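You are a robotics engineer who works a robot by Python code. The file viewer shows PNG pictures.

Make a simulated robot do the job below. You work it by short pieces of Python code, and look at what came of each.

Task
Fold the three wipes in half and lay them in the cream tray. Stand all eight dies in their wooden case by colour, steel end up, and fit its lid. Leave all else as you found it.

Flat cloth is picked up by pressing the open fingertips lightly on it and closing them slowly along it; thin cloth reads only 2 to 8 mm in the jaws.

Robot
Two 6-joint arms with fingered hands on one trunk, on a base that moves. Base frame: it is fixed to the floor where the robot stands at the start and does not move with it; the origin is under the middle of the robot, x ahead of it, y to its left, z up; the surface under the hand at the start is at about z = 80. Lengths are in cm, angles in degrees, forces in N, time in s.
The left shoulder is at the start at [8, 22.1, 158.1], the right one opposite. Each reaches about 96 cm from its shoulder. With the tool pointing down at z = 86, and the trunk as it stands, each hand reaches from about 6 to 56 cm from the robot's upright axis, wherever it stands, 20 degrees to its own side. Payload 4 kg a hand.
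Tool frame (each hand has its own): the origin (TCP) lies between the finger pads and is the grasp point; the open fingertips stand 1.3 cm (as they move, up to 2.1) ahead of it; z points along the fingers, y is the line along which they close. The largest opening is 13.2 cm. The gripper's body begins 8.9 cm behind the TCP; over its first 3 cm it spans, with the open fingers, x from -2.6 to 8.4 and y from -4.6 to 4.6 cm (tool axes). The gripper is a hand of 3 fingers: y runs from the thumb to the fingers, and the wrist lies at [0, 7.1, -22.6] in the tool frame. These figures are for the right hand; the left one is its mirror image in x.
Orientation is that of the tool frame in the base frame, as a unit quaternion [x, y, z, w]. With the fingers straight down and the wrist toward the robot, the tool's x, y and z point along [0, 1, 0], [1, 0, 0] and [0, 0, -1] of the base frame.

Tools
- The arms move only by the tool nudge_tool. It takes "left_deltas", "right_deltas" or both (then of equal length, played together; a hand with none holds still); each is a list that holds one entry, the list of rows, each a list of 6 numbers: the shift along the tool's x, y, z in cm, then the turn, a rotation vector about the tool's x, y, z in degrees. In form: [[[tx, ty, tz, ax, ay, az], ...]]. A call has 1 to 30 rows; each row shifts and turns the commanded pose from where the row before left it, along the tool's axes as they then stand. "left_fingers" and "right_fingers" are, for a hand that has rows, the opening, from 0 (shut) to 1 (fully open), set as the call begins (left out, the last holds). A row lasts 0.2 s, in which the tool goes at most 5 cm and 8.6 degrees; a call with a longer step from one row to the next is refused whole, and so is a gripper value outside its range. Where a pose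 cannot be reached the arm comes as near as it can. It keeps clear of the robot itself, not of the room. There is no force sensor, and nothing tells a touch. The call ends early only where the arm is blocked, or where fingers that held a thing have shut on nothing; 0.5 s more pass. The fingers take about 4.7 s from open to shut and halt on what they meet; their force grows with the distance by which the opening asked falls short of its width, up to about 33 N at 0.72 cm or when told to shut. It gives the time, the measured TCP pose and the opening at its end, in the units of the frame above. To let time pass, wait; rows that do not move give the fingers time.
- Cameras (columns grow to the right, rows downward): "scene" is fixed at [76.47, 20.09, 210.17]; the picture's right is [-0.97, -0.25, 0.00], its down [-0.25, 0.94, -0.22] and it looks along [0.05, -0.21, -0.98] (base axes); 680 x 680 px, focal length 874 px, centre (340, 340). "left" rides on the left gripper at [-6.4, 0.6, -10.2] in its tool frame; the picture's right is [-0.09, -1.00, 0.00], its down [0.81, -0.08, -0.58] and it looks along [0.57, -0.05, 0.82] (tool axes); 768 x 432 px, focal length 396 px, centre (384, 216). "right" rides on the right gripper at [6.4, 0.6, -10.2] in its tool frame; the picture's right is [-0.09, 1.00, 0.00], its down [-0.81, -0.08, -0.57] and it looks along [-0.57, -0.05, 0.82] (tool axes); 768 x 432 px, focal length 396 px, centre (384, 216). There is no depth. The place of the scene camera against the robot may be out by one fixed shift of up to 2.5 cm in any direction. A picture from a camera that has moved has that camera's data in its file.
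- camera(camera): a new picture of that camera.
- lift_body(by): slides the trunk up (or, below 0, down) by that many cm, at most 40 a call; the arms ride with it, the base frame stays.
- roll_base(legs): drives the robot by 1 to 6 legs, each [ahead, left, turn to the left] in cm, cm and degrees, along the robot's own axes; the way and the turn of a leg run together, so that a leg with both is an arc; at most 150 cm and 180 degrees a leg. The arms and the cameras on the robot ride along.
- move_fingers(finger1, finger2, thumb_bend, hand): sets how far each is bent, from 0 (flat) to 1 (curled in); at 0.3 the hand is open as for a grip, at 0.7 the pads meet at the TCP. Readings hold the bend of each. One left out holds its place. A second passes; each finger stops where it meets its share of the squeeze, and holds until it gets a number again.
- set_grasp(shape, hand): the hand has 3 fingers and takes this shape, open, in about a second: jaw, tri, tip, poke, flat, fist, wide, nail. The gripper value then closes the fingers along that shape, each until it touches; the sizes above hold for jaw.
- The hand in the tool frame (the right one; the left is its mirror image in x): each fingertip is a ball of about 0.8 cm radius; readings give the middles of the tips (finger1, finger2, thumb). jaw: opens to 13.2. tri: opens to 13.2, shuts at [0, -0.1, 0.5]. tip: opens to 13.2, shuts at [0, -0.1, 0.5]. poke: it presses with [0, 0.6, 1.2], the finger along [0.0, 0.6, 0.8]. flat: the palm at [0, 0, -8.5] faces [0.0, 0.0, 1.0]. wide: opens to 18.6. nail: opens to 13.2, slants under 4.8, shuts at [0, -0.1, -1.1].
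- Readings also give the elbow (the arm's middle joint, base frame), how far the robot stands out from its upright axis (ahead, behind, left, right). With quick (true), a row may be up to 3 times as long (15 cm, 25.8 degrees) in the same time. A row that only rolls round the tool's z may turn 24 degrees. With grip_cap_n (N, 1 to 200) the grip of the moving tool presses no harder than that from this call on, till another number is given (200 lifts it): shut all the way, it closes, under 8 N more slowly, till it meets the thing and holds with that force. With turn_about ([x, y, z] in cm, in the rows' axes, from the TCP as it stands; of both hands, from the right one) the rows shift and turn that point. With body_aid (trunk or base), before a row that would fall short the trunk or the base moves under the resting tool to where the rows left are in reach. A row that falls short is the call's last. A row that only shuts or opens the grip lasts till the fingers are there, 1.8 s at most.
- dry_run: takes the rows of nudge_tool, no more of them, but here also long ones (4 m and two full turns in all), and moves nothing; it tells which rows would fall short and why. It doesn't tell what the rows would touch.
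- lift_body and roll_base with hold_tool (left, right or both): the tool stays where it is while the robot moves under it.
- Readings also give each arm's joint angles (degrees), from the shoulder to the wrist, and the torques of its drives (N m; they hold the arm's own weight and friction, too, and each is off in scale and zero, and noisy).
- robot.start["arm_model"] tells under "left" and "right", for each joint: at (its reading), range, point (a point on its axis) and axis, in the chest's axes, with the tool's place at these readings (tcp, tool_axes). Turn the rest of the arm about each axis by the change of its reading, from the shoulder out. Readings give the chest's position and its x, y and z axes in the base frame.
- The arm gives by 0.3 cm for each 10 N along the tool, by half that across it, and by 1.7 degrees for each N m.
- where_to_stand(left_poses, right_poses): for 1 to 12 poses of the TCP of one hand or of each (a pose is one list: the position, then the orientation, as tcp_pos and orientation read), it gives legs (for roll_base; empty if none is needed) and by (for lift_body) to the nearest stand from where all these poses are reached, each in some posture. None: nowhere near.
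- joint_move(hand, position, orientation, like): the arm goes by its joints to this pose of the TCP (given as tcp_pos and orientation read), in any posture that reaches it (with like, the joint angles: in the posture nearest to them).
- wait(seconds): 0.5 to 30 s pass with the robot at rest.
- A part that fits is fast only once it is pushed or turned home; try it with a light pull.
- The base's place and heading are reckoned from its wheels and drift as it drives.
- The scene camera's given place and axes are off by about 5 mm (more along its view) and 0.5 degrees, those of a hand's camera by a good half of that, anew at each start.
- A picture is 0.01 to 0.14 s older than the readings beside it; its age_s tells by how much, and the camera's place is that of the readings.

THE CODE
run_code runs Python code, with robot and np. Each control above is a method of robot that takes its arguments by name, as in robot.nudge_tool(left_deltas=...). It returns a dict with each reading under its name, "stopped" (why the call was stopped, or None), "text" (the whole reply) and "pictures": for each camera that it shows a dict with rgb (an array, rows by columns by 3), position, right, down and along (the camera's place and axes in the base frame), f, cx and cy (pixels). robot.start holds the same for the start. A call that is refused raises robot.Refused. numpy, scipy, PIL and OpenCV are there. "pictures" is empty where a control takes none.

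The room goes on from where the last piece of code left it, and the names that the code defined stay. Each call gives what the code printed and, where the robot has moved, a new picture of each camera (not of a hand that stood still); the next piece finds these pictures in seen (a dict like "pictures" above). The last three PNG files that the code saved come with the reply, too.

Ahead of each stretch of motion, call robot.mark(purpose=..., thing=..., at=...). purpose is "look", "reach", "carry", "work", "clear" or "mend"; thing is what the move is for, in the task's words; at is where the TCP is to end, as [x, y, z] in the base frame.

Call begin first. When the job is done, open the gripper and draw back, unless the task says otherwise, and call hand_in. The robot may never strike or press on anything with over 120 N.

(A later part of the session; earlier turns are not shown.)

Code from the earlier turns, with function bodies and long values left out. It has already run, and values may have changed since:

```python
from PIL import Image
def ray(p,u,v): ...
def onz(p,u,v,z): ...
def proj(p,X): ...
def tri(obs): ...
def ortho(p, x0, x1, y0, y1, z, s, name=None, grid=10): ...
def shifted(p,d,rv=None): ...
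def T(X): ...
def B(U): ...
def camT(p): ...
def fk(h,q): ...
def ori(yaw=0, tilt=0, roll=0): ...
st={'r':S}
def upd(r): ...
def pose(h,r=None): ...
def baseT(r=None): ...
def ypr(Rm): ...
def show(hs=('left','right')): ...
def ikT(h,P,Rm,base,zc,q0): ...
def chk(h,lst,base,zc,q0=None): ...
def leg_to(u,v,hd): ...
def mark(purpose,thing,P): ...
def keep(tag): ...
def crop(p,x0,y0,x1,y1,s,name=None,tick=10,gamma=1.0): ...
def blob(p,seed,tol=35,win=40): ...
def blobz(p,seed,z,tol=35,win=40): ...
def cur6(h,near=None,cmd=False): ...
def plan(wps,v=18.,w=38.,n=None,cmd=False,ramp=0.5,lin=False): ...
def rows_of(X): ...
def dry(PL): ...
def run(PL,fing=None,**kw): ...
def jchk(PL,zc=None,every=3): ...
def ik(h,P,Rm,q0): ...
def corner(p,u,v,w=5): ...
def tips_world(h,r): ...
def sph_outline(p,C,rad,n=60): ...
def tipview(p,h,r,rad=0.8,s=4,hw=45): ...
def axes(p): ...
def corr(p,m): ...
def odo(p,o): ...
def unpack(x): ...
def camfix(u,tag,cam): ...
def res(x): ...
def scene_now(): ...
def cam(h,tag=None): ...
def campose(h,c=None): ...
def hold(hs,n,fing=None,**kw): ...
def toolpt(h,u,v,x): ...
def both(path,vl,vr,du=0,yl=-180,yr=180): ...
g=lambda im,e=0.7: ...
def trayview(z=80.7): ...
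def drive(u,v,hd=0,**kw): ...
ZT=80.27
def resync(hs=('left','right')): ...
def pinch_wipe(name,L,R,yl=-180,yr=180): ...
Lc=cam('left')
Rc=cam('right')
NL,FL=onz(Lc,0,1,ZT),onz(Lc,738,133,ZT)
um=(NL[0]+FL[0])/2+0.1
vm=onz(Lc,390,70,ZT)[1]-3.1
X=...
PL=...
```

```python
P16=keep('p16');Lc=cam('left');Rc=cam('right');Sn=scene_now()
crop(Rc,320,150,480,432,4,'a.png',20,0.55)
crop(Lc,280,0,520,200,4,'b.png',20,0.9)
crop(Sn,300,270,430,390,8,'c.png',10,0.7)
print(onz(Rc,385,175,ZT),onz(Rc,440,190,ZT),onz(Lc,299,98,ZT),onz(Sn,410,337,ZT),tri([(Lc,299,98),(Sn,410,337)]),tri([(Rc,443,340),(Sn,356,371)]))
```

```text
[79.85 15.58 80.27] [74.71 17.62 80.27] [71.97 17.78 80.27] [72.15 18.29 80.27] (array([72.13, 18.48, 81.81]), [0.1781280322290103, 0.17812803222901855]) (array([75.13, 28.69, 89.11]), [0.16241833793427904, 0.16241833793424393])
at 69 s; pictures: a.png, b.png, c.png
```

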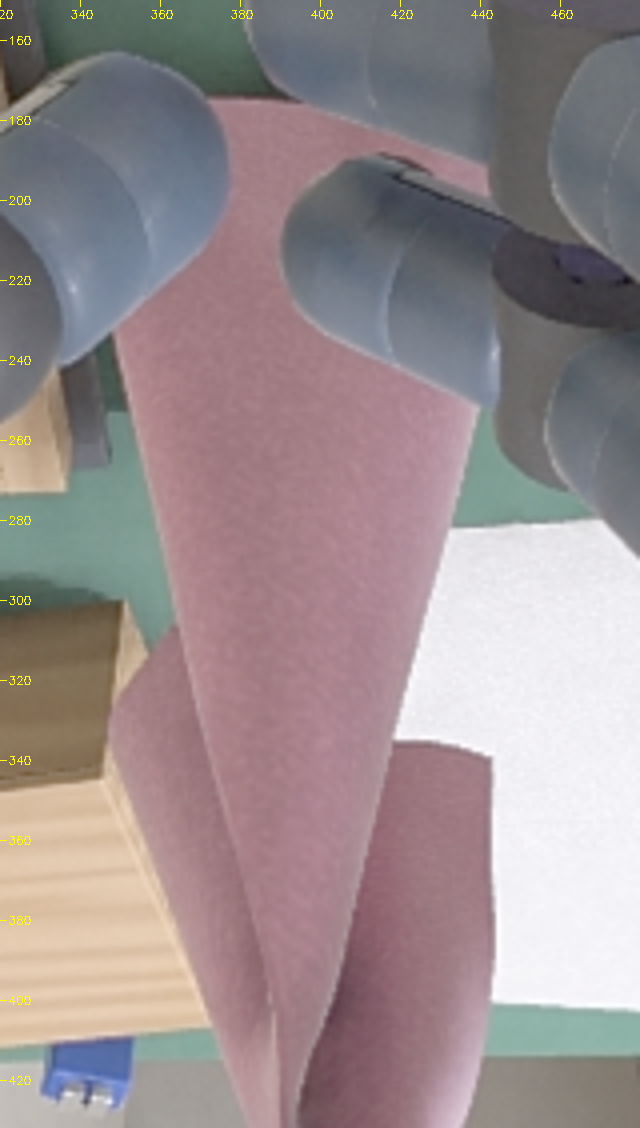

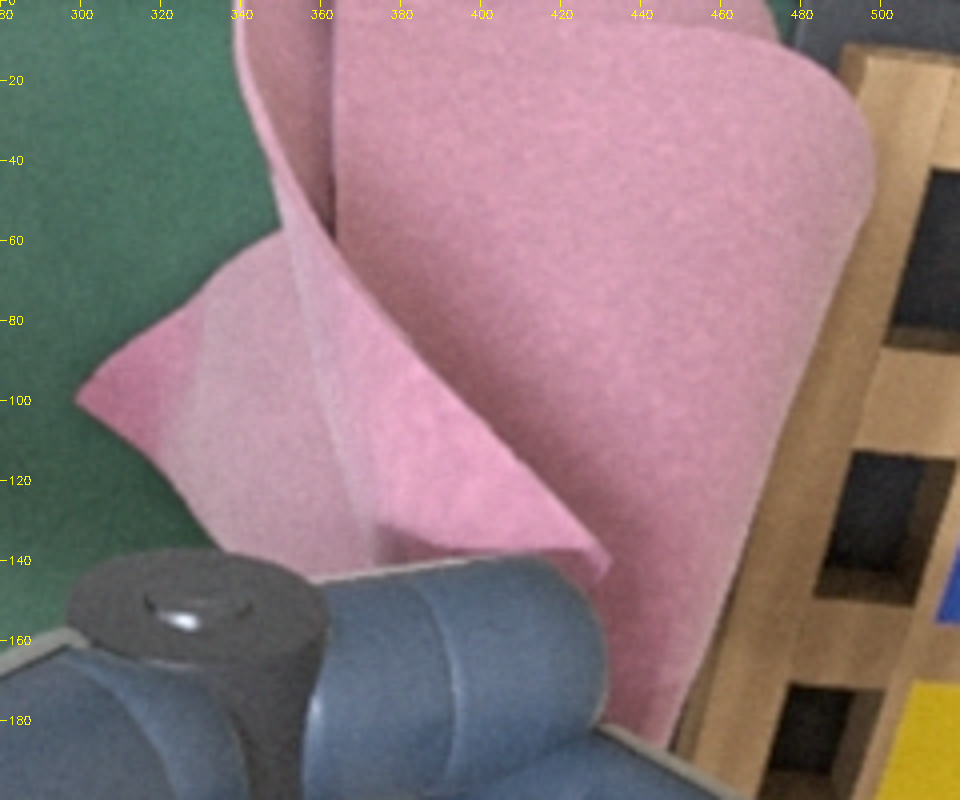

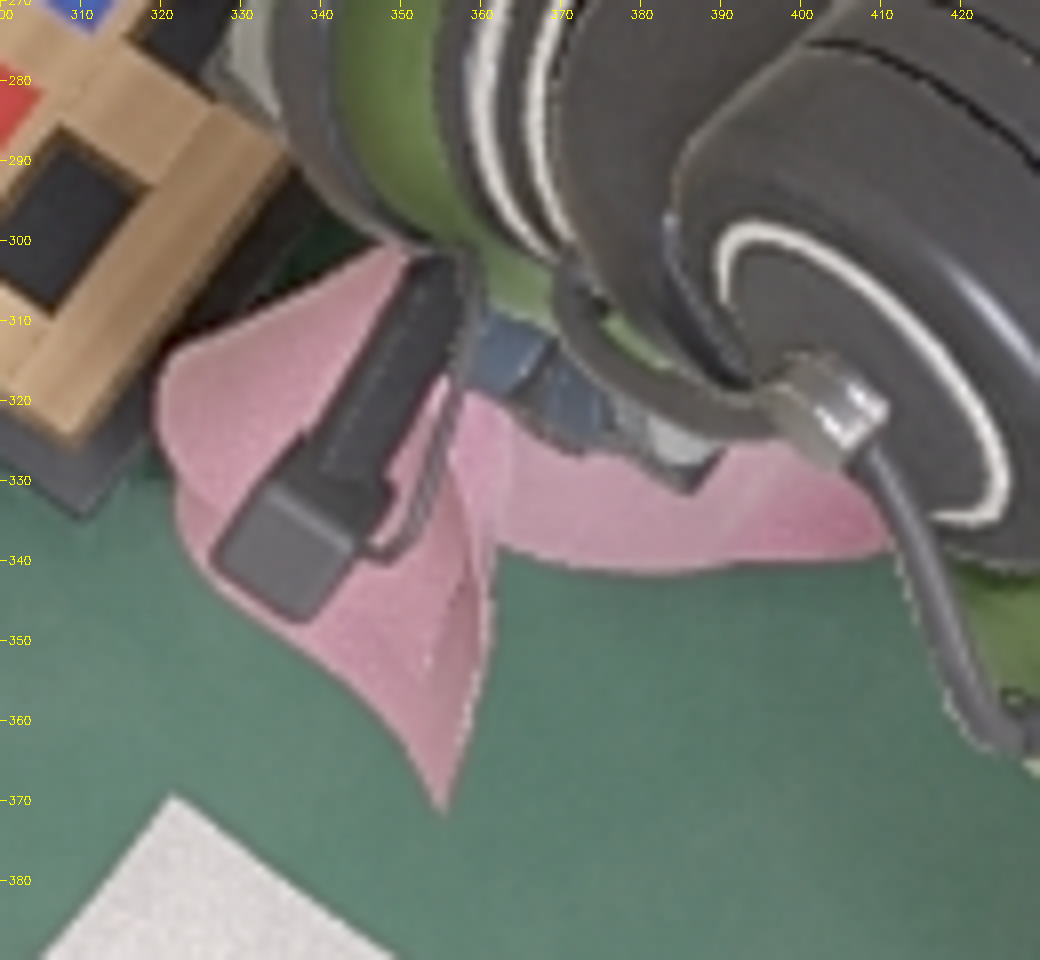

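```python
mark('mend','pink wipe',(73,32,93))
PL=plan({'left':[(76,27.5,98.5,-175,0,0),(73.5,32,92.5,-170,0,0)],'right':[(76.5,6,99,180,0,0),(75,9,94,180,0,0)]},v=6,ramp=0.6,cmd=True)
jchk(PL);run(PL,fing={'left':None,'right':0.4});show()
```

```text
left max err 0.00 min [ -19.    2.    0.  117.  -13.  -95. -166.] max [  -9.   18.    0.  119.  -12.  -83. -163.] step [1. 1. 0. 0. 0. 1. 0.]
right max err 0.00 min [ -24.    9.    0.  113.  -15.  -95. -169.] max [ -16.   17.    0.  119.  -11.  -85. -160.] step [1. 1. 0. 1. 0. 1. 1.]
t 73.0 base [22.16 14.7  -0.09] chest z 138.02 out [60.0, 29.0, 30.0, 32.0]
left [73.48 31.99 92.48] yaw/tilt/roll [-170.3    -0.21   -0.14] w 0.66 q [-9.5, 2.6, 0.0, 118.6, -12.0, -82.9, -163.7] 
    tips [[-1.24, -0.15, -0.2], [1.24, -0.58, 0.18], [-0.01, -0.51, -0.26]] bend [0.75, 0.76, 0.67] tq [1.4, 10.98, -0.04, 4.38, -0.07, 0.31, 0.01]
right [74.96  8.98 94.08] yaw/tilt/roll [-179.96   -0.09    0.07] w 5.2 q [-23.3, 9.4, 0.0, 113.0, -14.8, -84.9, -160.2] 
    tips [[1.23, 3.41, 0.5], [-1.21, 3.47, 0.54], [0.02, -3.5, 0.4]] bend [0.54, 0.54, 0.54] tq [1.2, 9.88, -1.16, 5.68, -0.15, 0.48, -0.08]
at 73 s; pictures: scene, right, left
```

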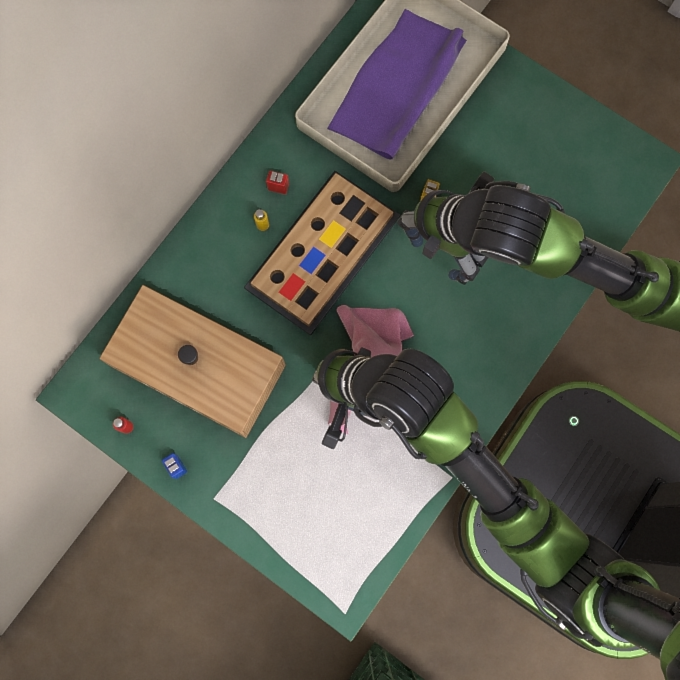

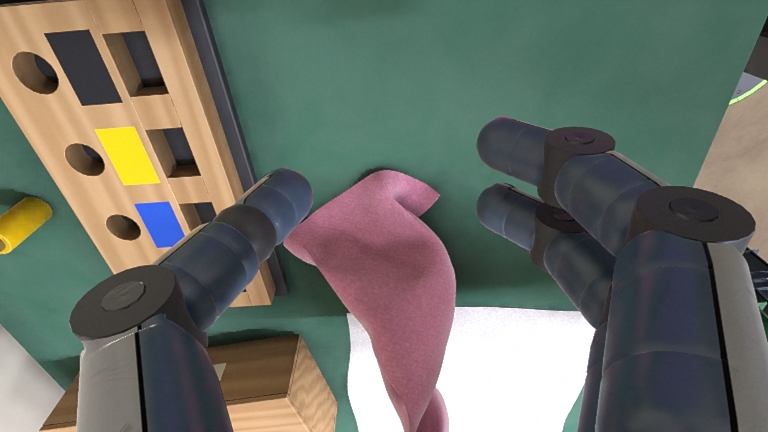

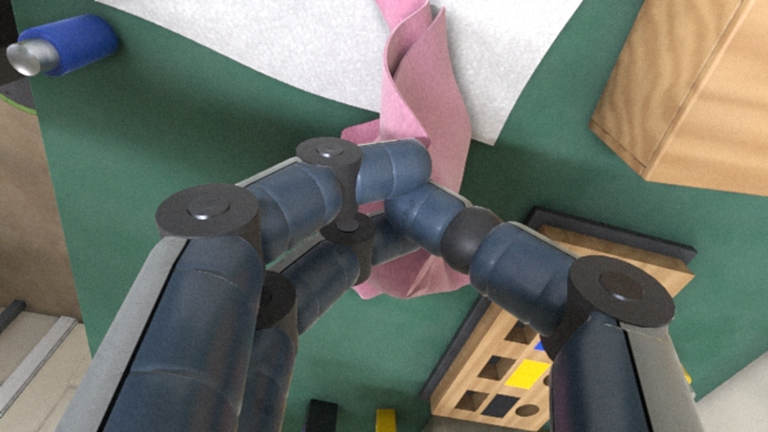

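```python
P17=keep('p17');Lc=cam('left');Rc=cam('right');Sn=scene_now()
crop(Rc,270,150,480,432,4,'a.png',20,0.6)
crop(Lc,330,0,490,310,3,'b.png',20,1.0)
A=ortho(Sn,66,90,12,42,80.5,22,None,2);Bm=ortho(Rc,66,90,12,42,80.5,22,None,2);C=ortho(Lc,66,90,12,42,80.5,22,None,2)
Image.fromarray(np.vstack([np.hstack([g(A),g(Bm)]),np.hstack([C,C*0])])).save('c.png')
```

```text
at 73 s; pictures: a.png, b.png, c.png
```

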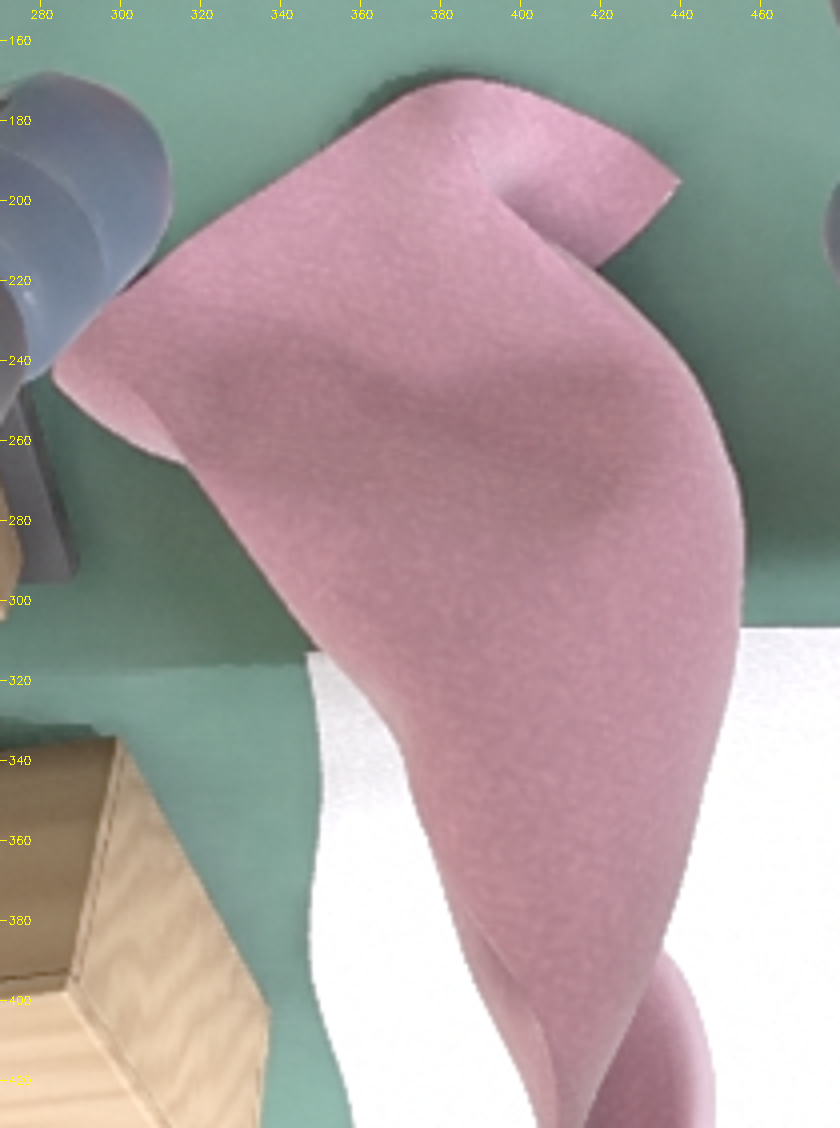

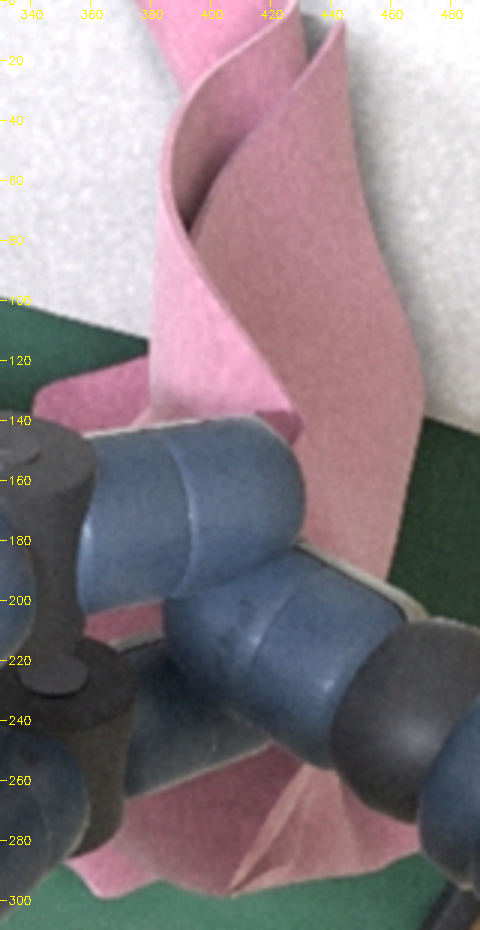

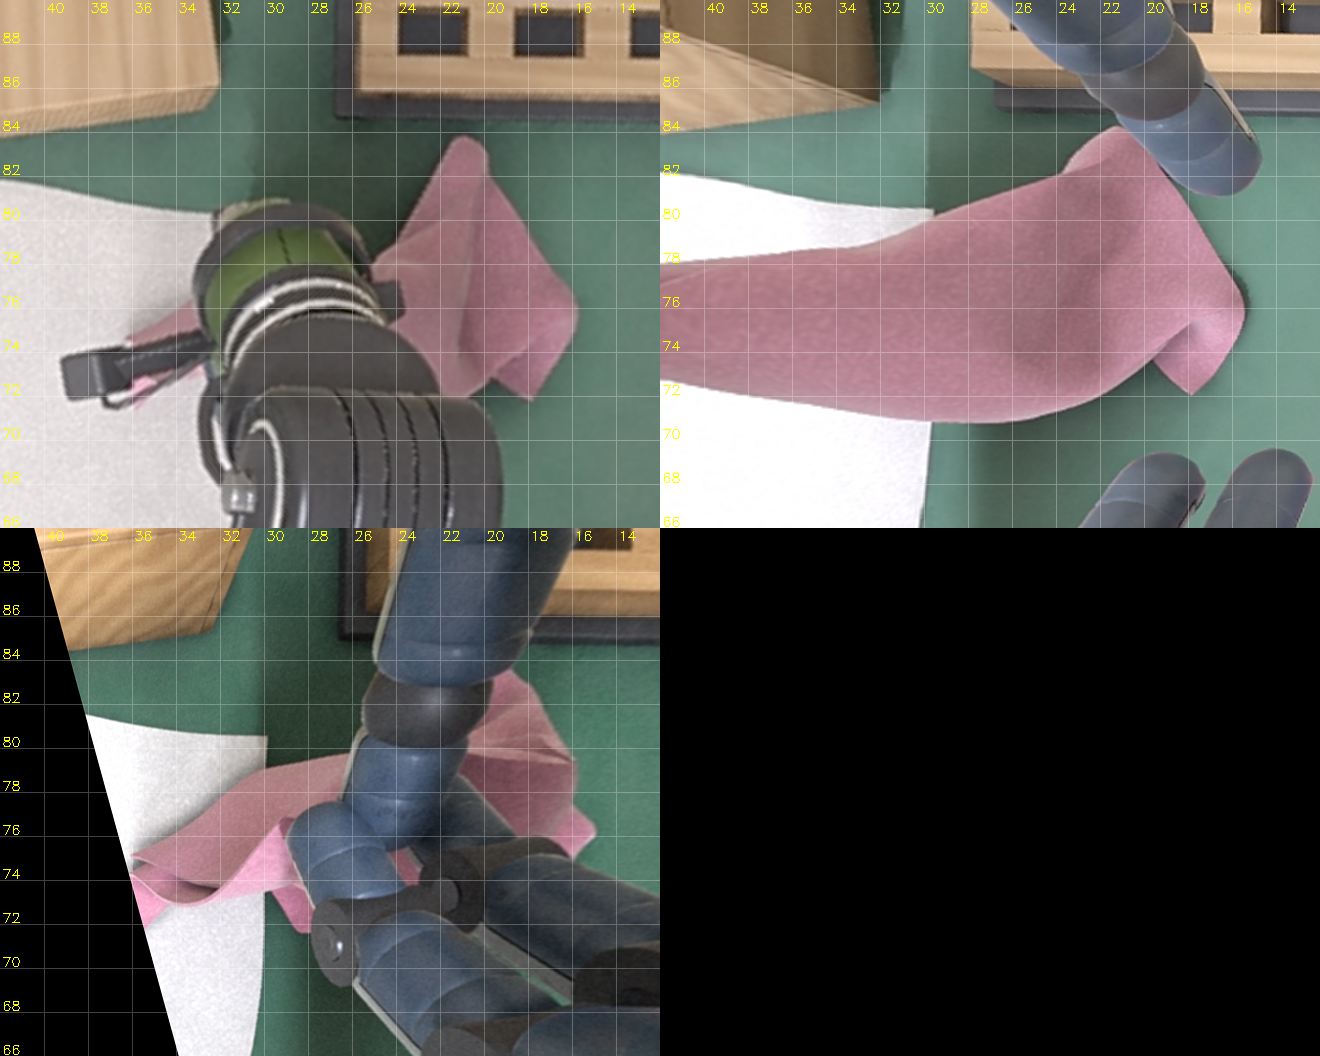

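```python
mark('mend','pink wipe',(74.5,39.5,90))
PL=plan({'left':[(74.5,39.5,90,-165,0,0)],'right':[(77,16,92,180,0,0)]},v=6,ramp=0.6,cmd=True)
jchk(PL);run(PL);show()
```

```text
left max err 0.00 min [  -9.    2.    0.  115.  -12.  -83. -168.] max [   1.    2.    0.  119.   -9.  -78. -163.] step [2. 0. 0. 1. 1. 1. 1.]
right max err 0.00 min [ -31.    9.    0.  101.  -19.  -85. -160.] max [ -24.   15.    0.  113.  -15.  -81. -152.] step [1. 1. 0. 2. 1. 1. 1.]
t 75.3 base [22.16 14.7  -0.09] chest z 138.02 out [62.0, 29.0, 33.0, 32.0]
left [74.5  39.51 89.98] yaw/tilt/roll [-165.11    0.05   -0.15] w 0.66 q [1.2, 2.0, 0.0, 114.7, -8.7, -77.5, -167.6] 
    tips [[-1.24, -0.15, -0.2], [1.24, -0.58, 0.18], [-0.01, -0.51, -0.26]] bend [0.75, 0.76, 0.67] tq [1.57, 12.22, 0.08, 4.24, -0.13, 0.17, 0.0]
right [77.   16.04 91.98] yaw/tilt/roll [-179.96   -0.09    0.07] w 5.2 q [-30.4, 15.2, 0.0, 101.2, -19.3, -81.1, -152.5] 
    tips [[1.23, 3.41, 0.5], [-1.21, 3.47, 0.54], [0.02, -3.5, 0.4]] bend [0.54, 0.54, 0.54] tq [0.53, 13.2, -0.77, 5.99, -0.37, 0.47, -0.05]
at 75 s; pictures: scene, right, left
```

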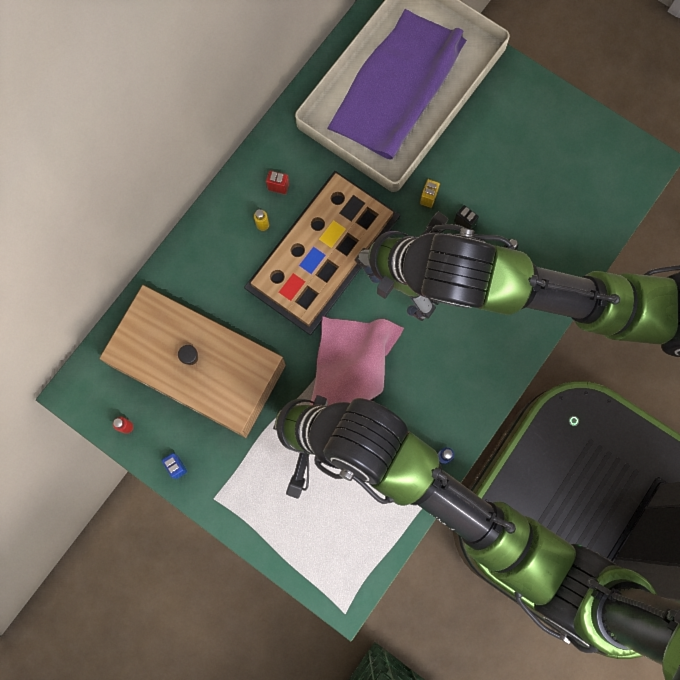

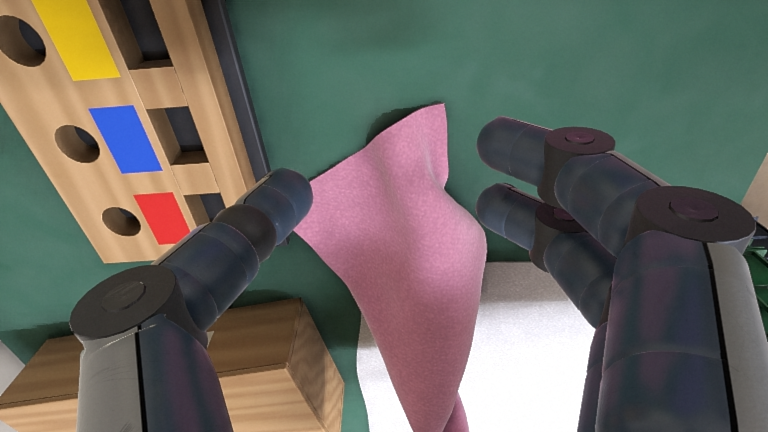

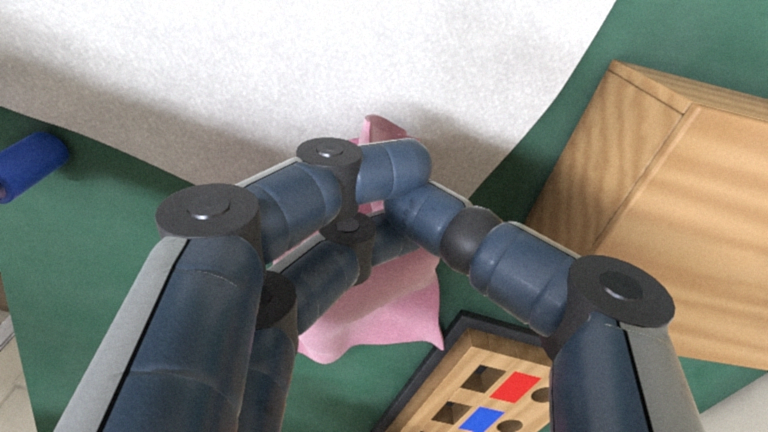

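```python
P18=keep('p18');Lc=cam('left');Rc=cam('right');Sn=scene_now()
A=ortho(Sn,66,90,12,42,80.5,22,None,2);Bm=ortho(Rc,66,90,12,42,80.5,22,None,2);C=ortho(Lc,66,90,12,42,80.5,22,None,2)
Image.fromarray(np.vstack([np.hstack([g(A),g(Bm)]),np.hstack([C,C*0])])).save('c.png')
crop(Rc,270,85,510,345,4,'a.png',20,0.7)
crop(Lc,270,95,490,375,4,'b.png',20,1.3)
print('tip',tri([(Lc,443,351),(Sn,322.5,317)]),'corner',tri([(Rc,444,103),(Sn,404,326)]))
```

```text
tip (array([84.63, 23.74, 82.  ]), [0.06475768256479297, 0.06475768256478494]) corner (array([73.94, 17.44, 80.31]), [0.08308693054884586, 0.08308693054883962])
at 75 s; pictures: c.png, a.png, b.png
```

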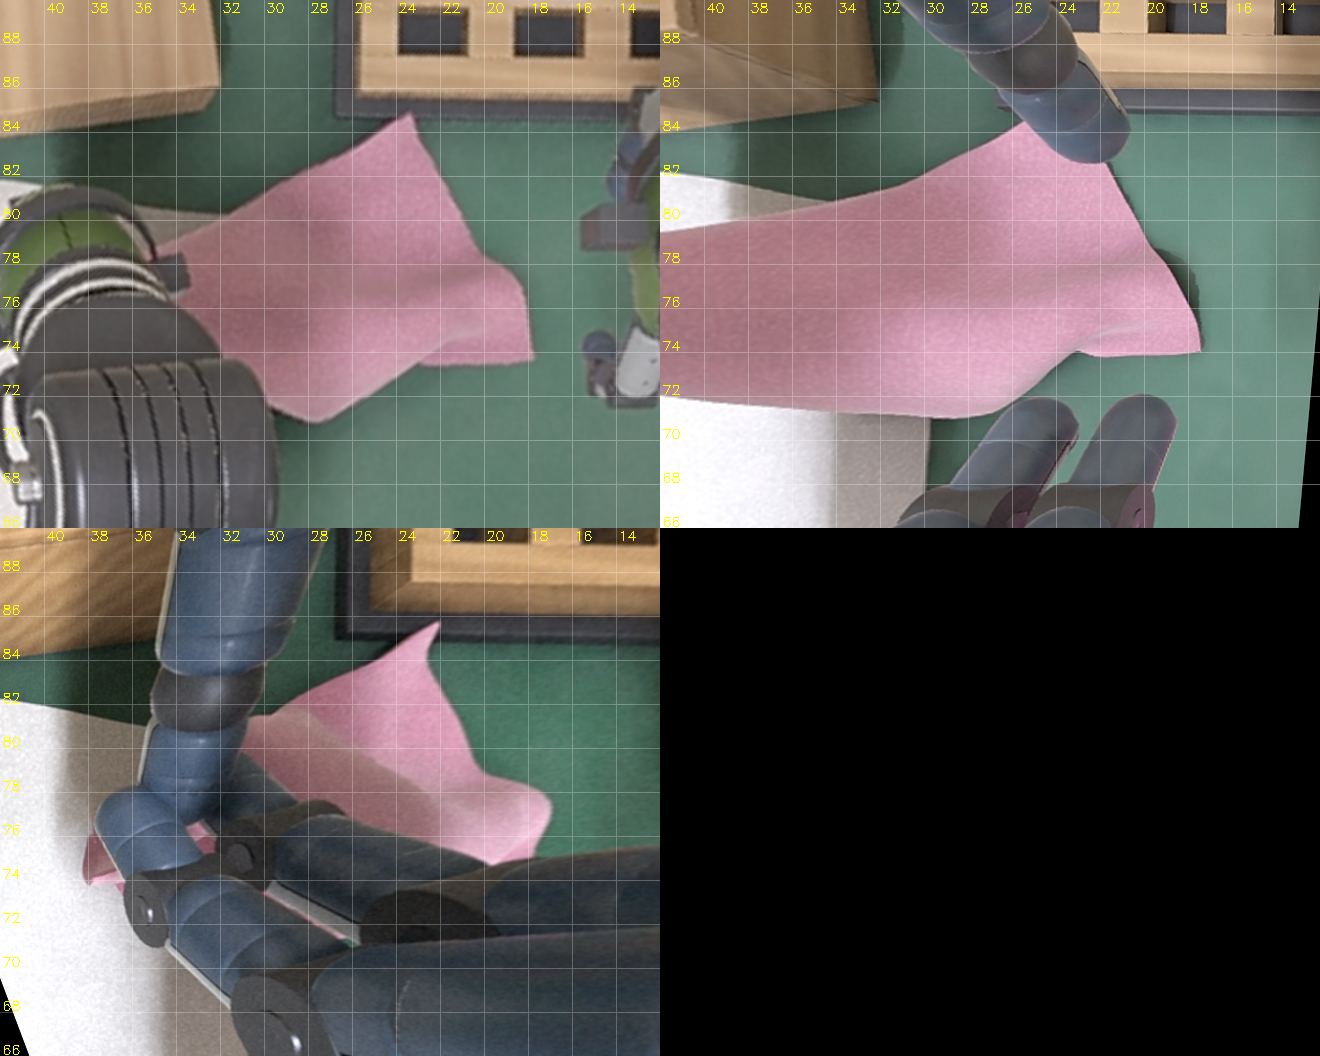

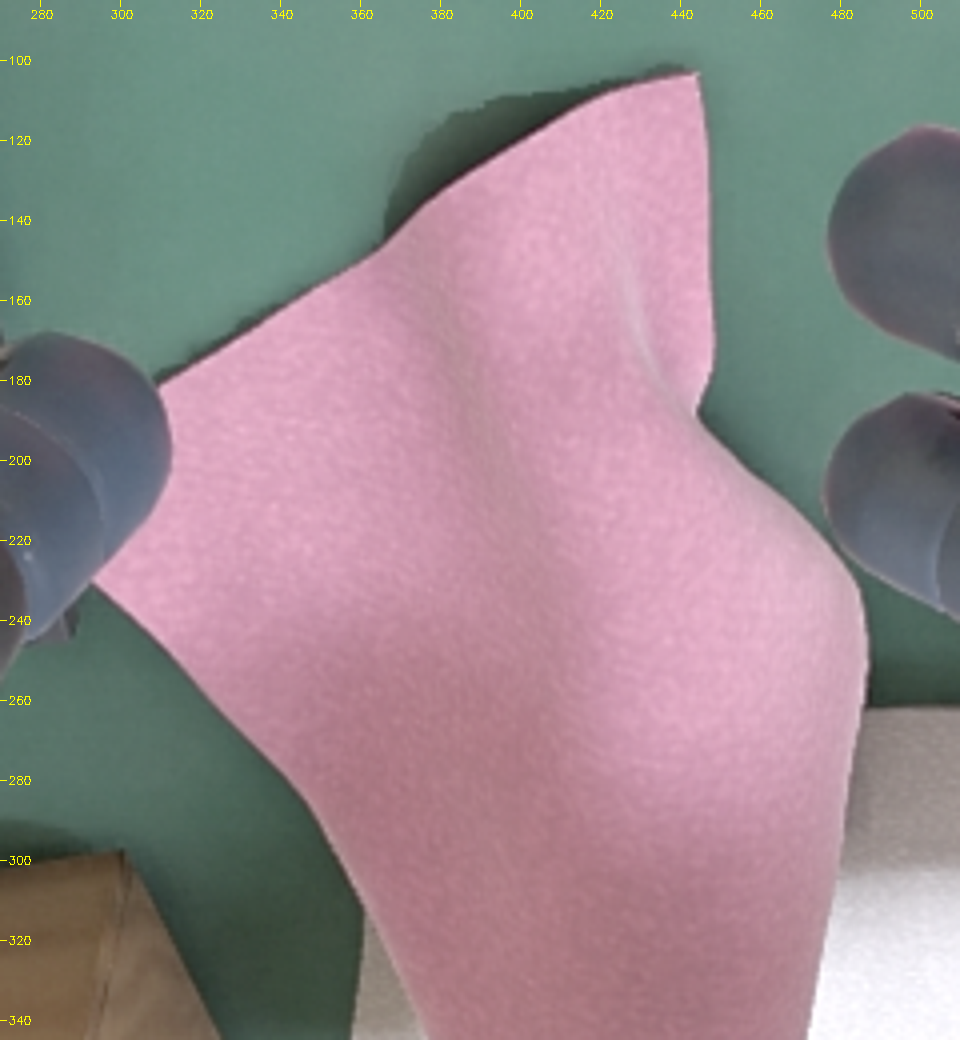

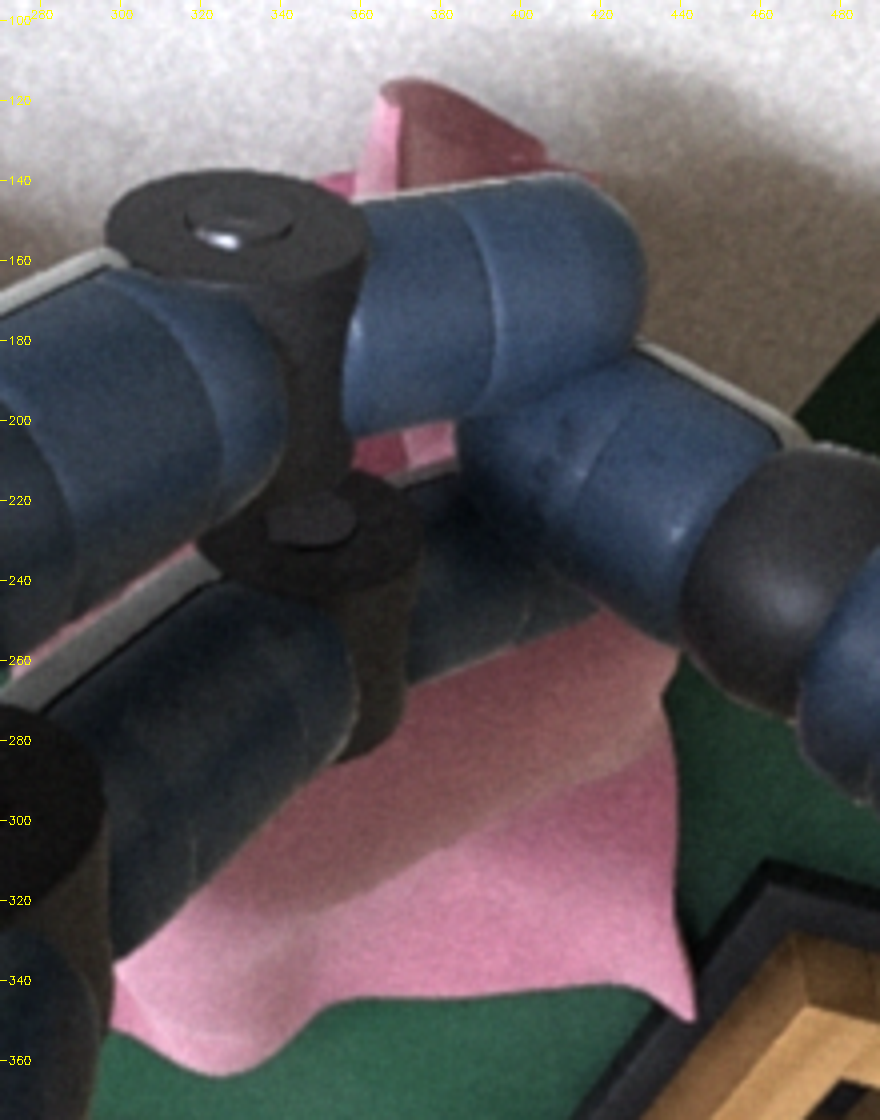

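```python
mark('mend','pink wipe',(75.2,21.7,81.6))
PL=plan({'left':[(74.5,39.5,88.7,-165,0,0),(74.5,39.5,88.5,-165,0,0)],'right':[(79.6,24.0,85,200,-1,0),(79.6,24.0,81.6,200,-1,0)]},v=8,ramp=0.7,cmd=True)
jchk(PL);run(PL,fing={'left':None,'right':0.35});show()
PL=plan({'left':[(69.5,37.5,88.5,-165,0,0)],'right':[(75.0,21.6,81.6,200,-1,0)]},v=3.5,ramp=0.4,cmd=True)
jchk(PL);run(PL);show()
```

```text
left max err 0.00 min [   1.    1.    0.  113.   -9.  -78. -168.] max [   1.    2.    0.  115.   -9.  -75. -167.] step [0. 0. 0. 0. 0. 0. 0.]
right max err 0.00 min [ -34.   15.    0.   75.  -19.  -81. -165.] max [ -31.   22.    0.  101.   -9.  -58. -152.] step [1. 1. 0. 3. 2. 3. 2.]
t 78.4 base [22.16 14.7  -0.09] chest z 138.02 out [64.0, 29.0, 33.0, 32.0]
left [74.46 39.48 88.46] yaw/tilt/roll [-165.02    0.05   -0.15] w 0.66 q [1.1, 1.1, 0.0, 113.0, -8.8, -75.0, -167.1] 
    tips [[-1.24, -0.15, -0.2], [1.24, -0.58, 0.18], [-0.01, -0.51, -0.26]] bend [0.75, 0.76, 0.67] tq [1.45, 10.74, 0.07, 4.42, 0.02, 0.24, -0.03]
right [79.65 24.08 81.74] yaw/tilt/roll [-160.     -0.92   -0.08] w 4.53 q [-33.8, 21.6, 0.0, 74.7, -10.1, -58.2, -163.4] 
    tips [[1.22, 3.09, 0.45], [-1.26, 3.09, 0.63], [0.01, -3.17, 0.38]] bend [0.56, 0.56, 0.56] tq [0.74, 13.73, -0.95, 5.15, -0.22, 0.34, -0.05]
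left max err 0.00 min [  -2.   -7.    0.  113.  -11.  -76. -167.] max [   1.    1.    0.  121.   -9.  -75. -164.] step [0. 1. 0. 1. 0. 0. 0.]
right max err 0.00 min [ -35.   13.    0.   75.  -10.  -62. -163.] max [ -34.   21.    0.   87.  -10.  -58. -163.] step [0. 1. 0. 2. 0. 1. 0.]
t 81.1 base [22.16 14.7  -0.09] chest z 138.02 out [60.0, 29.0, 31.0, 32.0]
left [69.43 37.45 88.45] yaw/tilt/roll [-165.11    0.05   -0.15] w 0.66 q [-2.2, -6.3, 0.0, 120.9, -11.0, -76.0, -164.1] 
    tips [[-1.24, -0.15, -0.2], [1.24, -0.58, 0.18], [-0.01, -0.51, -0.26]] bend [0.75, 0.76, 0.67] tq [1.16, 7.33, 0.1, 4.65, -0.07, 0.15, 0.01]
right [75.05 21.66 81.7 ] yaw/tilt/roll [-160.     -0.87    0.02] w 4.53 q [-34.5, 13.1, 0.0, 86.7, -10.3, -61.7, -163.3] 
    tips [[1.22, 3.09, 0.45], [-1.27, 3.11, 0.4], [0.01, -3.17, 0.38]] bend [0.56, 0.56, 0.56] tq [0.83, 10.09, -0.95, 5.46, -0.12, -0.13, -0.08]
at 81 s; pictures: scene, right, left
```

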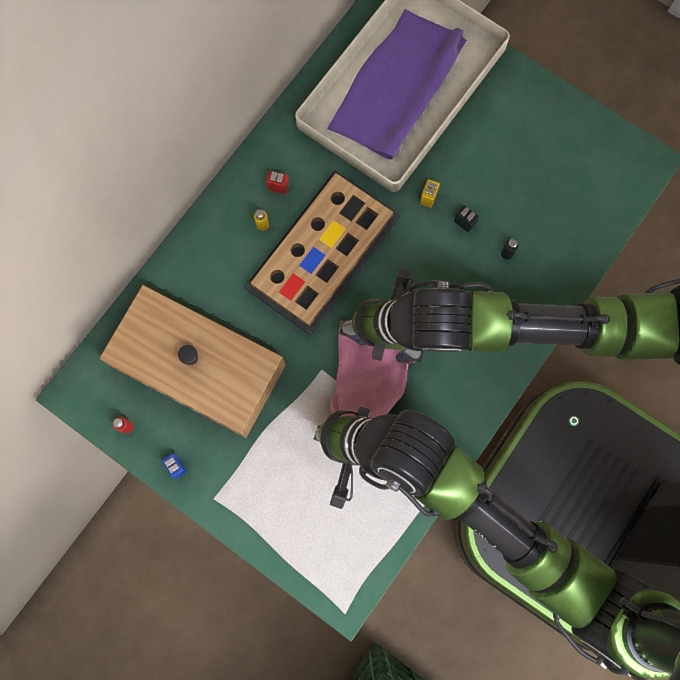

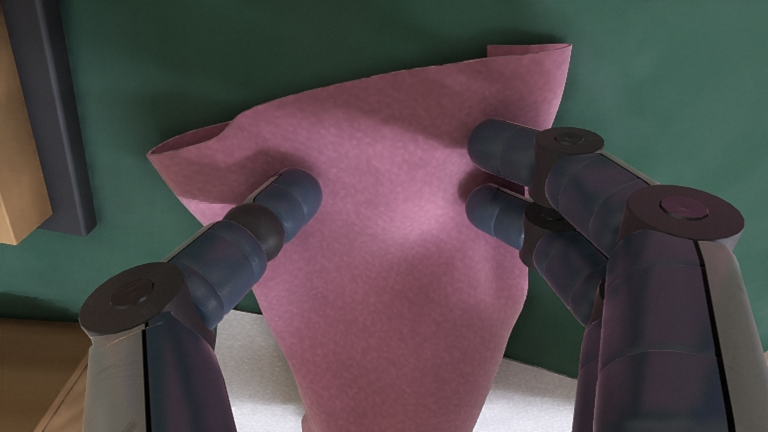

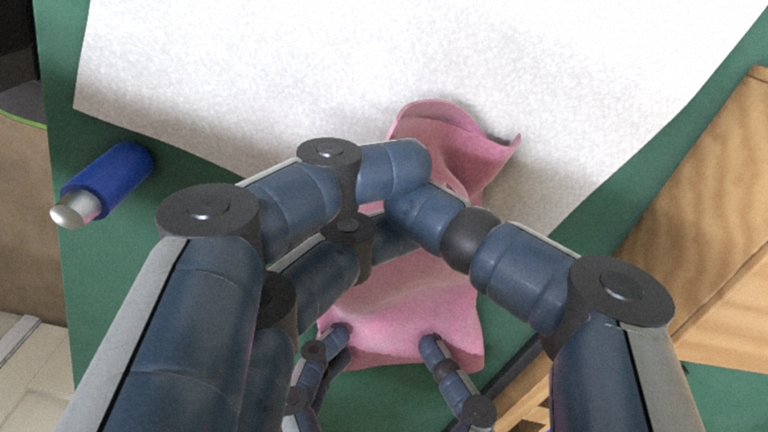

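```python
P19=keep('p19');Lc=cam('left');Rc=cam('right');Sn=scene_now()
crop(Rc,130,25,590,260,2,'a.png',20,0.6)
crop(Lc,300,260,500,400,5,'b.png',20,1.0)
print('far fold',tri([(Rc,147,155),(Lc,482,371)]))
pts=[onz(Rc,487,45,80.3),onz(Rc,571,44,80.7),onz(Rc,400,70,80.5),onz(Rc,300,92,80.5),onz(Rc,232,122,80.6),onz(Rc,147,155,82.0)]
s=0
for i,p in enumerate(pts):
    if i:s+=np.linalg.norm(p-pts[i-1])
    print(p,round(s,2))
print('tips',tips_world('right',st['r']))
```

```text
far fold (array([82.33, 22.08, 81.67]), [0.007342434583111022, 0.007342434583072381])
[73.58 17.04 80.3 ] 0
[71.5  16.38 80.7 ] 2.22
[75.78 18.25 80.5 ] 6.9
[78.44 19.59 80.5 ] 9.87
[80.29 20.97 80.6 ] 12.19
[82.16 21.86 82.  ] 14.68
tips [[72.56 19.45 81.29]
 [71.69 21.79 81.35]
 [78.02 22.73 81.28]]
at 81 s; pictures: a.png, b.png
```

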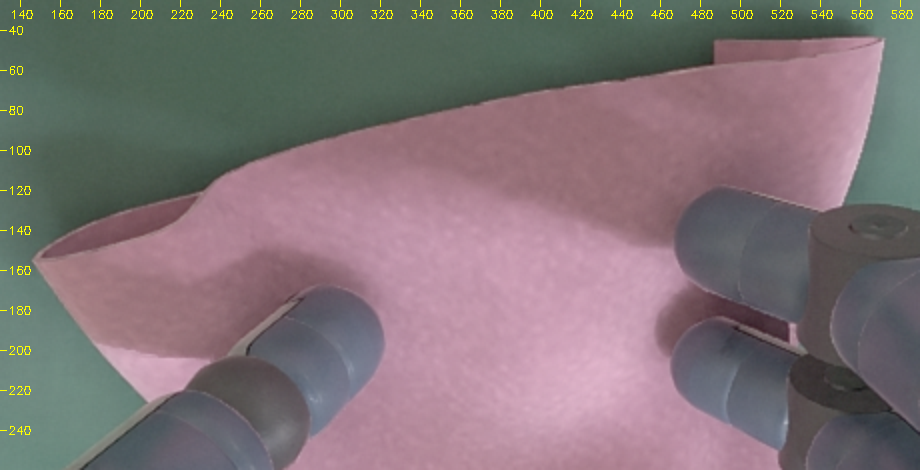

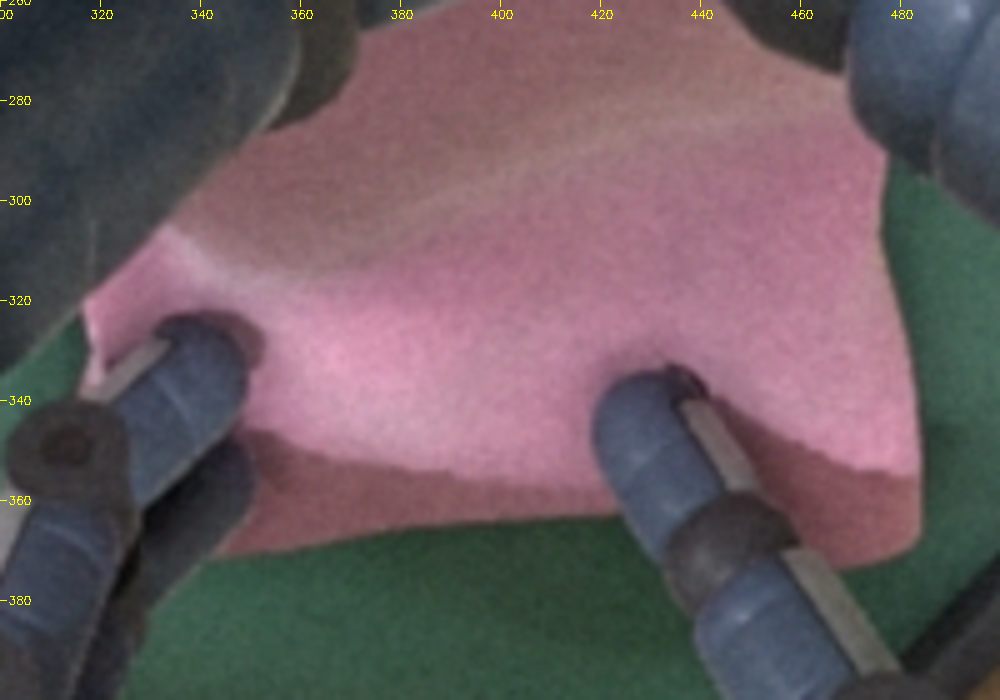

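```python
mark('mend','pink wipe',(78.6,23.3,81.35))
PL=plan({'right':[(75.5,21.9,83.3,200,-1,0),(78.2,23.2,83.6,203,-1,0),(78.6,23.35,82.6,204,-1,0),(78.6,23.35,81.35,204,-1,0)]},v=5,ramp=0.5,cmd=True)
jchk(PL);run(PL);show(['right'])
hold(('right',),6,0.0);show(['right'])
```

```text
right max err 0.00 min [ -35.   13.    0.   77.  -10.  -64. -169.] max [ -34.   19.    0.   88.   -6.  -58. -163.] step [0. 1. 0. 2. 1. 2. 2.]
t 83.3 base [22.16 14.7  -0.09] chest z 138.03 out [63.0, 29.0, 31.0, 32.0]
right [78.66 23.43 81.6 ] yaw/tilt/roll [-156.03   -0.92   -0.11] w 4.54 q [-33.3, 19.6, 0.0, 77.4, -6.8, -58.3, -168.8] 
    tips [[1.22, 3.09, 0.45], [-1.27, 3.11, 0.4], [0.01, -3.17, 0.38]] bend [0.56, 0.56, 0.57] tq [1.19, 12.82, -0.63, 4.61, -0.15, 0.5, -0.03]
t 86.4 base [22.16 14.7  -0.09] chest z 138.02 out [62.0, 29.0, 31.0, 32.0]
right [78.64 23.44 81.54] yaw/tilt/roll [-156.03   -0.98    0.04] w 0.58 q [-33.3, 19.5, 0.0, 77.4, -6.8, -58.2, -168.8] 
    tips [[1.19, 1.59, 0.26], [-1.11, 1.32, 0.54], [0.0, 0.16, 0.0]] bend [0.66, 0.67, 0.72] tq [0.97, 12.57, -0.38, 5.35, -0.2, 0.26, -0.17]
at 86 s; pictures: scene, right
```

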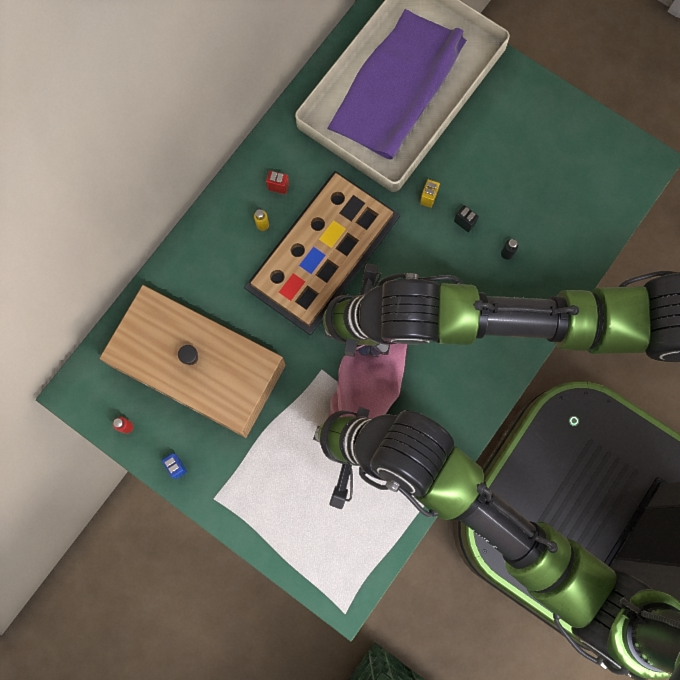

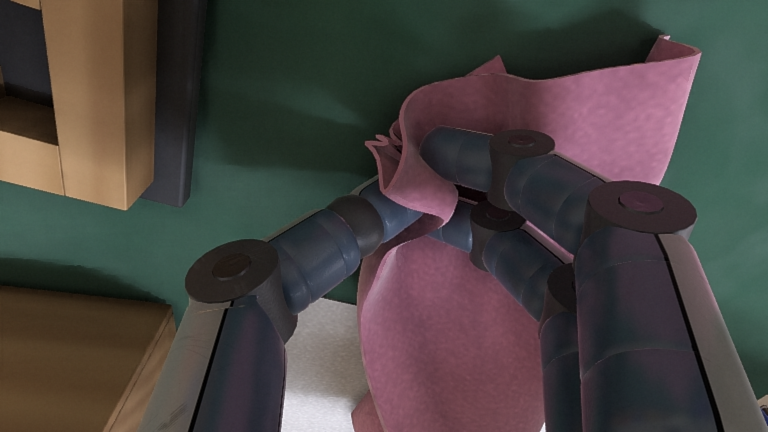

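```python
P20=keep('p20')
mark('mend','pink wipe',(74,6,102))
PL=plan({'left':[(70,37.3,90,-166,0,0),(71.5,34,96,-170,0,0),(73,29,101.5,-176,0,0),(75,23,102.5,-180,0,0)],'right':[(77.5,21,88,200,0,0),(75.5,16,96,190,0,0),(74,10.5,101.5,183,0,0),(75,4.4,102.5,180,0,0)]},v=8,ramp=0.7,cmd=True)
print(np.round(np.linalg.norm(PL['left'][:,:3]-PL['right'][:,:3],axis=1),1))
jchk(PL);run(PL);show()
```

```text
[18.3 18.2 18.1 17.9 17.8 17.8 18.  18.2 18.3 18.3 18.4 18.4 18.4 18.5 18.5 18.5 18.5 18.5 18.5 18.6 18.6 18.6 18.6 18.6 18.6]
left max err 0.00 min [ -20.   -7.    0.  121.  -13.  -99. -168.] max [  -2.   15.    0.  128.  -10.  -76. -164.] step [2. 2. 0. 1. 0. 2. 1.]
right max err 0.00 min [ -34.   15.    0.   77.  -14.  -99. -169.] max [ -18.   19.    0.  122.   -7.  -58. -163.] step [2. 1. 0. 3. 1. 3. 1.]
t 91.6 base [22.16 14.7  -0.09] chest z 138.02 out [59.0, 29.0, 31.0, 31.0]
left [ 74.94  22.86 102.46] yaw/tilt/roll [-179.96   -0.22   -0.12] w 0.66 q [-20.5, 15.6, 0.0, 120.9, -12.9, -98.2, -165.9] 
    tips [[-1.24, -0.15, -0.2], [1.24, -0.58, 0.18], [-0.01, -0.51, -0.26]] bend [0.75, 0.76, 0.67] tq [1.4, 16.43, 0.08, 3.58, -0.01, 0.24, 0.01]
right [ 74.96   4.42 102.5 ] yaw/tilt/roll [-179.96   -0.03    0.16] w 0.53 q [-17.2, 14.5, 0.0, 122.6, -11.1, -98.2, -168.0] 
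    tips [[1.19, 1.59, 0.26], [-1.11, 1.32, 0.54], [0.01, 0.3, -0.03]] bend [0.66, 0.68, 0.72] tq [1.25, 11.68, -0.48, 5.3, -0.12, 0.41, -0.14]
at 92 s; pictures: scene, right, left
```

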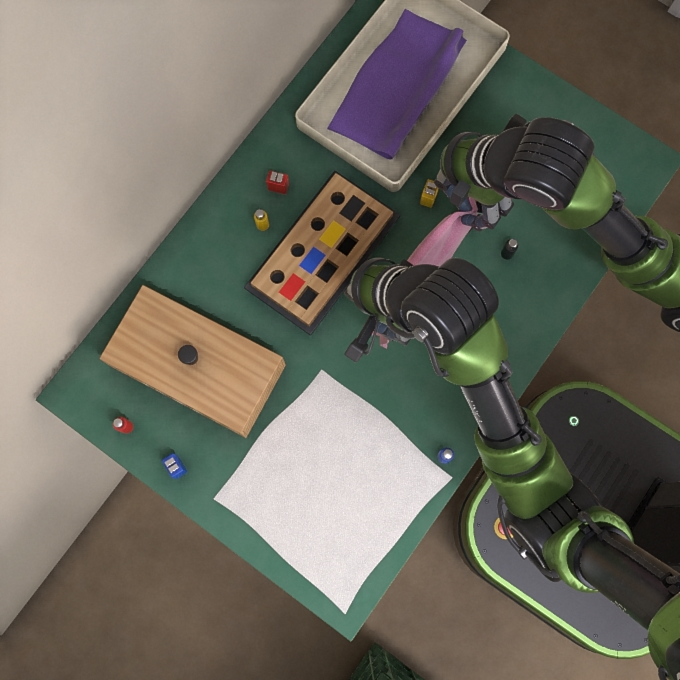

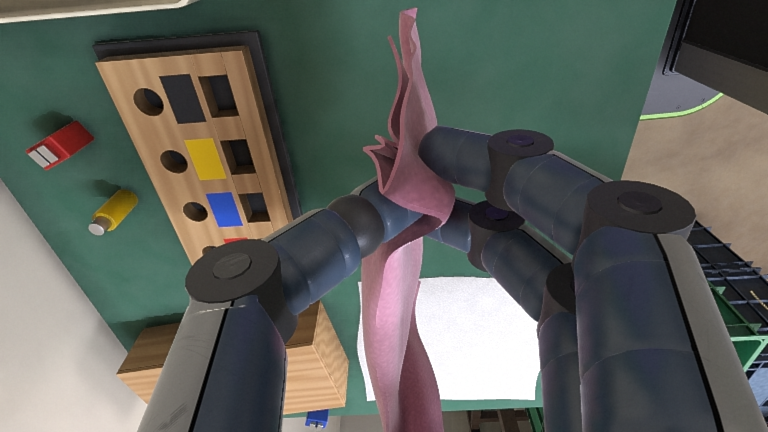

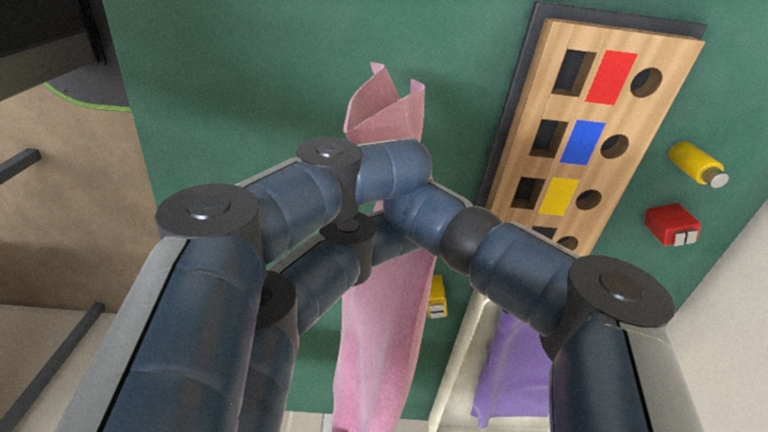

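```python
P21=keep('p21');Lc=cam('left');Rc=cam('right');Sn=scene_now()
a1=crop(Rc,345,0,475,260,4,None,20,0.6);a2=crop(Lc,320,0,450,260,4,None,20,1.1)
Image.fromarray(np.hstack([a1,a2])).save('a.png')
a1=crop(Rc,345,232,475,432,4,None,20,0.6);a2=crop(Lc,320,232,450,432,4,None,20,1.1)
Image.fromarray(np.hstack([a1,a2])).save('b.png')
crop(Sn,360,190,500,360,6,'c.png',20,0.8)
print(tri([(Lc,372,63),(Sn,386,348)]),tri([(Lc,411,80),(Sn,378,342)]))
```

```text
(array([73.75, 22.79, 86.43]), [0.23693689027382892, 0.23693689027381362]) (array([74.75, 24.96, 97.26]), [0.7444287783563551, 0.7444287783563558])
at 92 s; pictures: a.png, b.png, c.png
```

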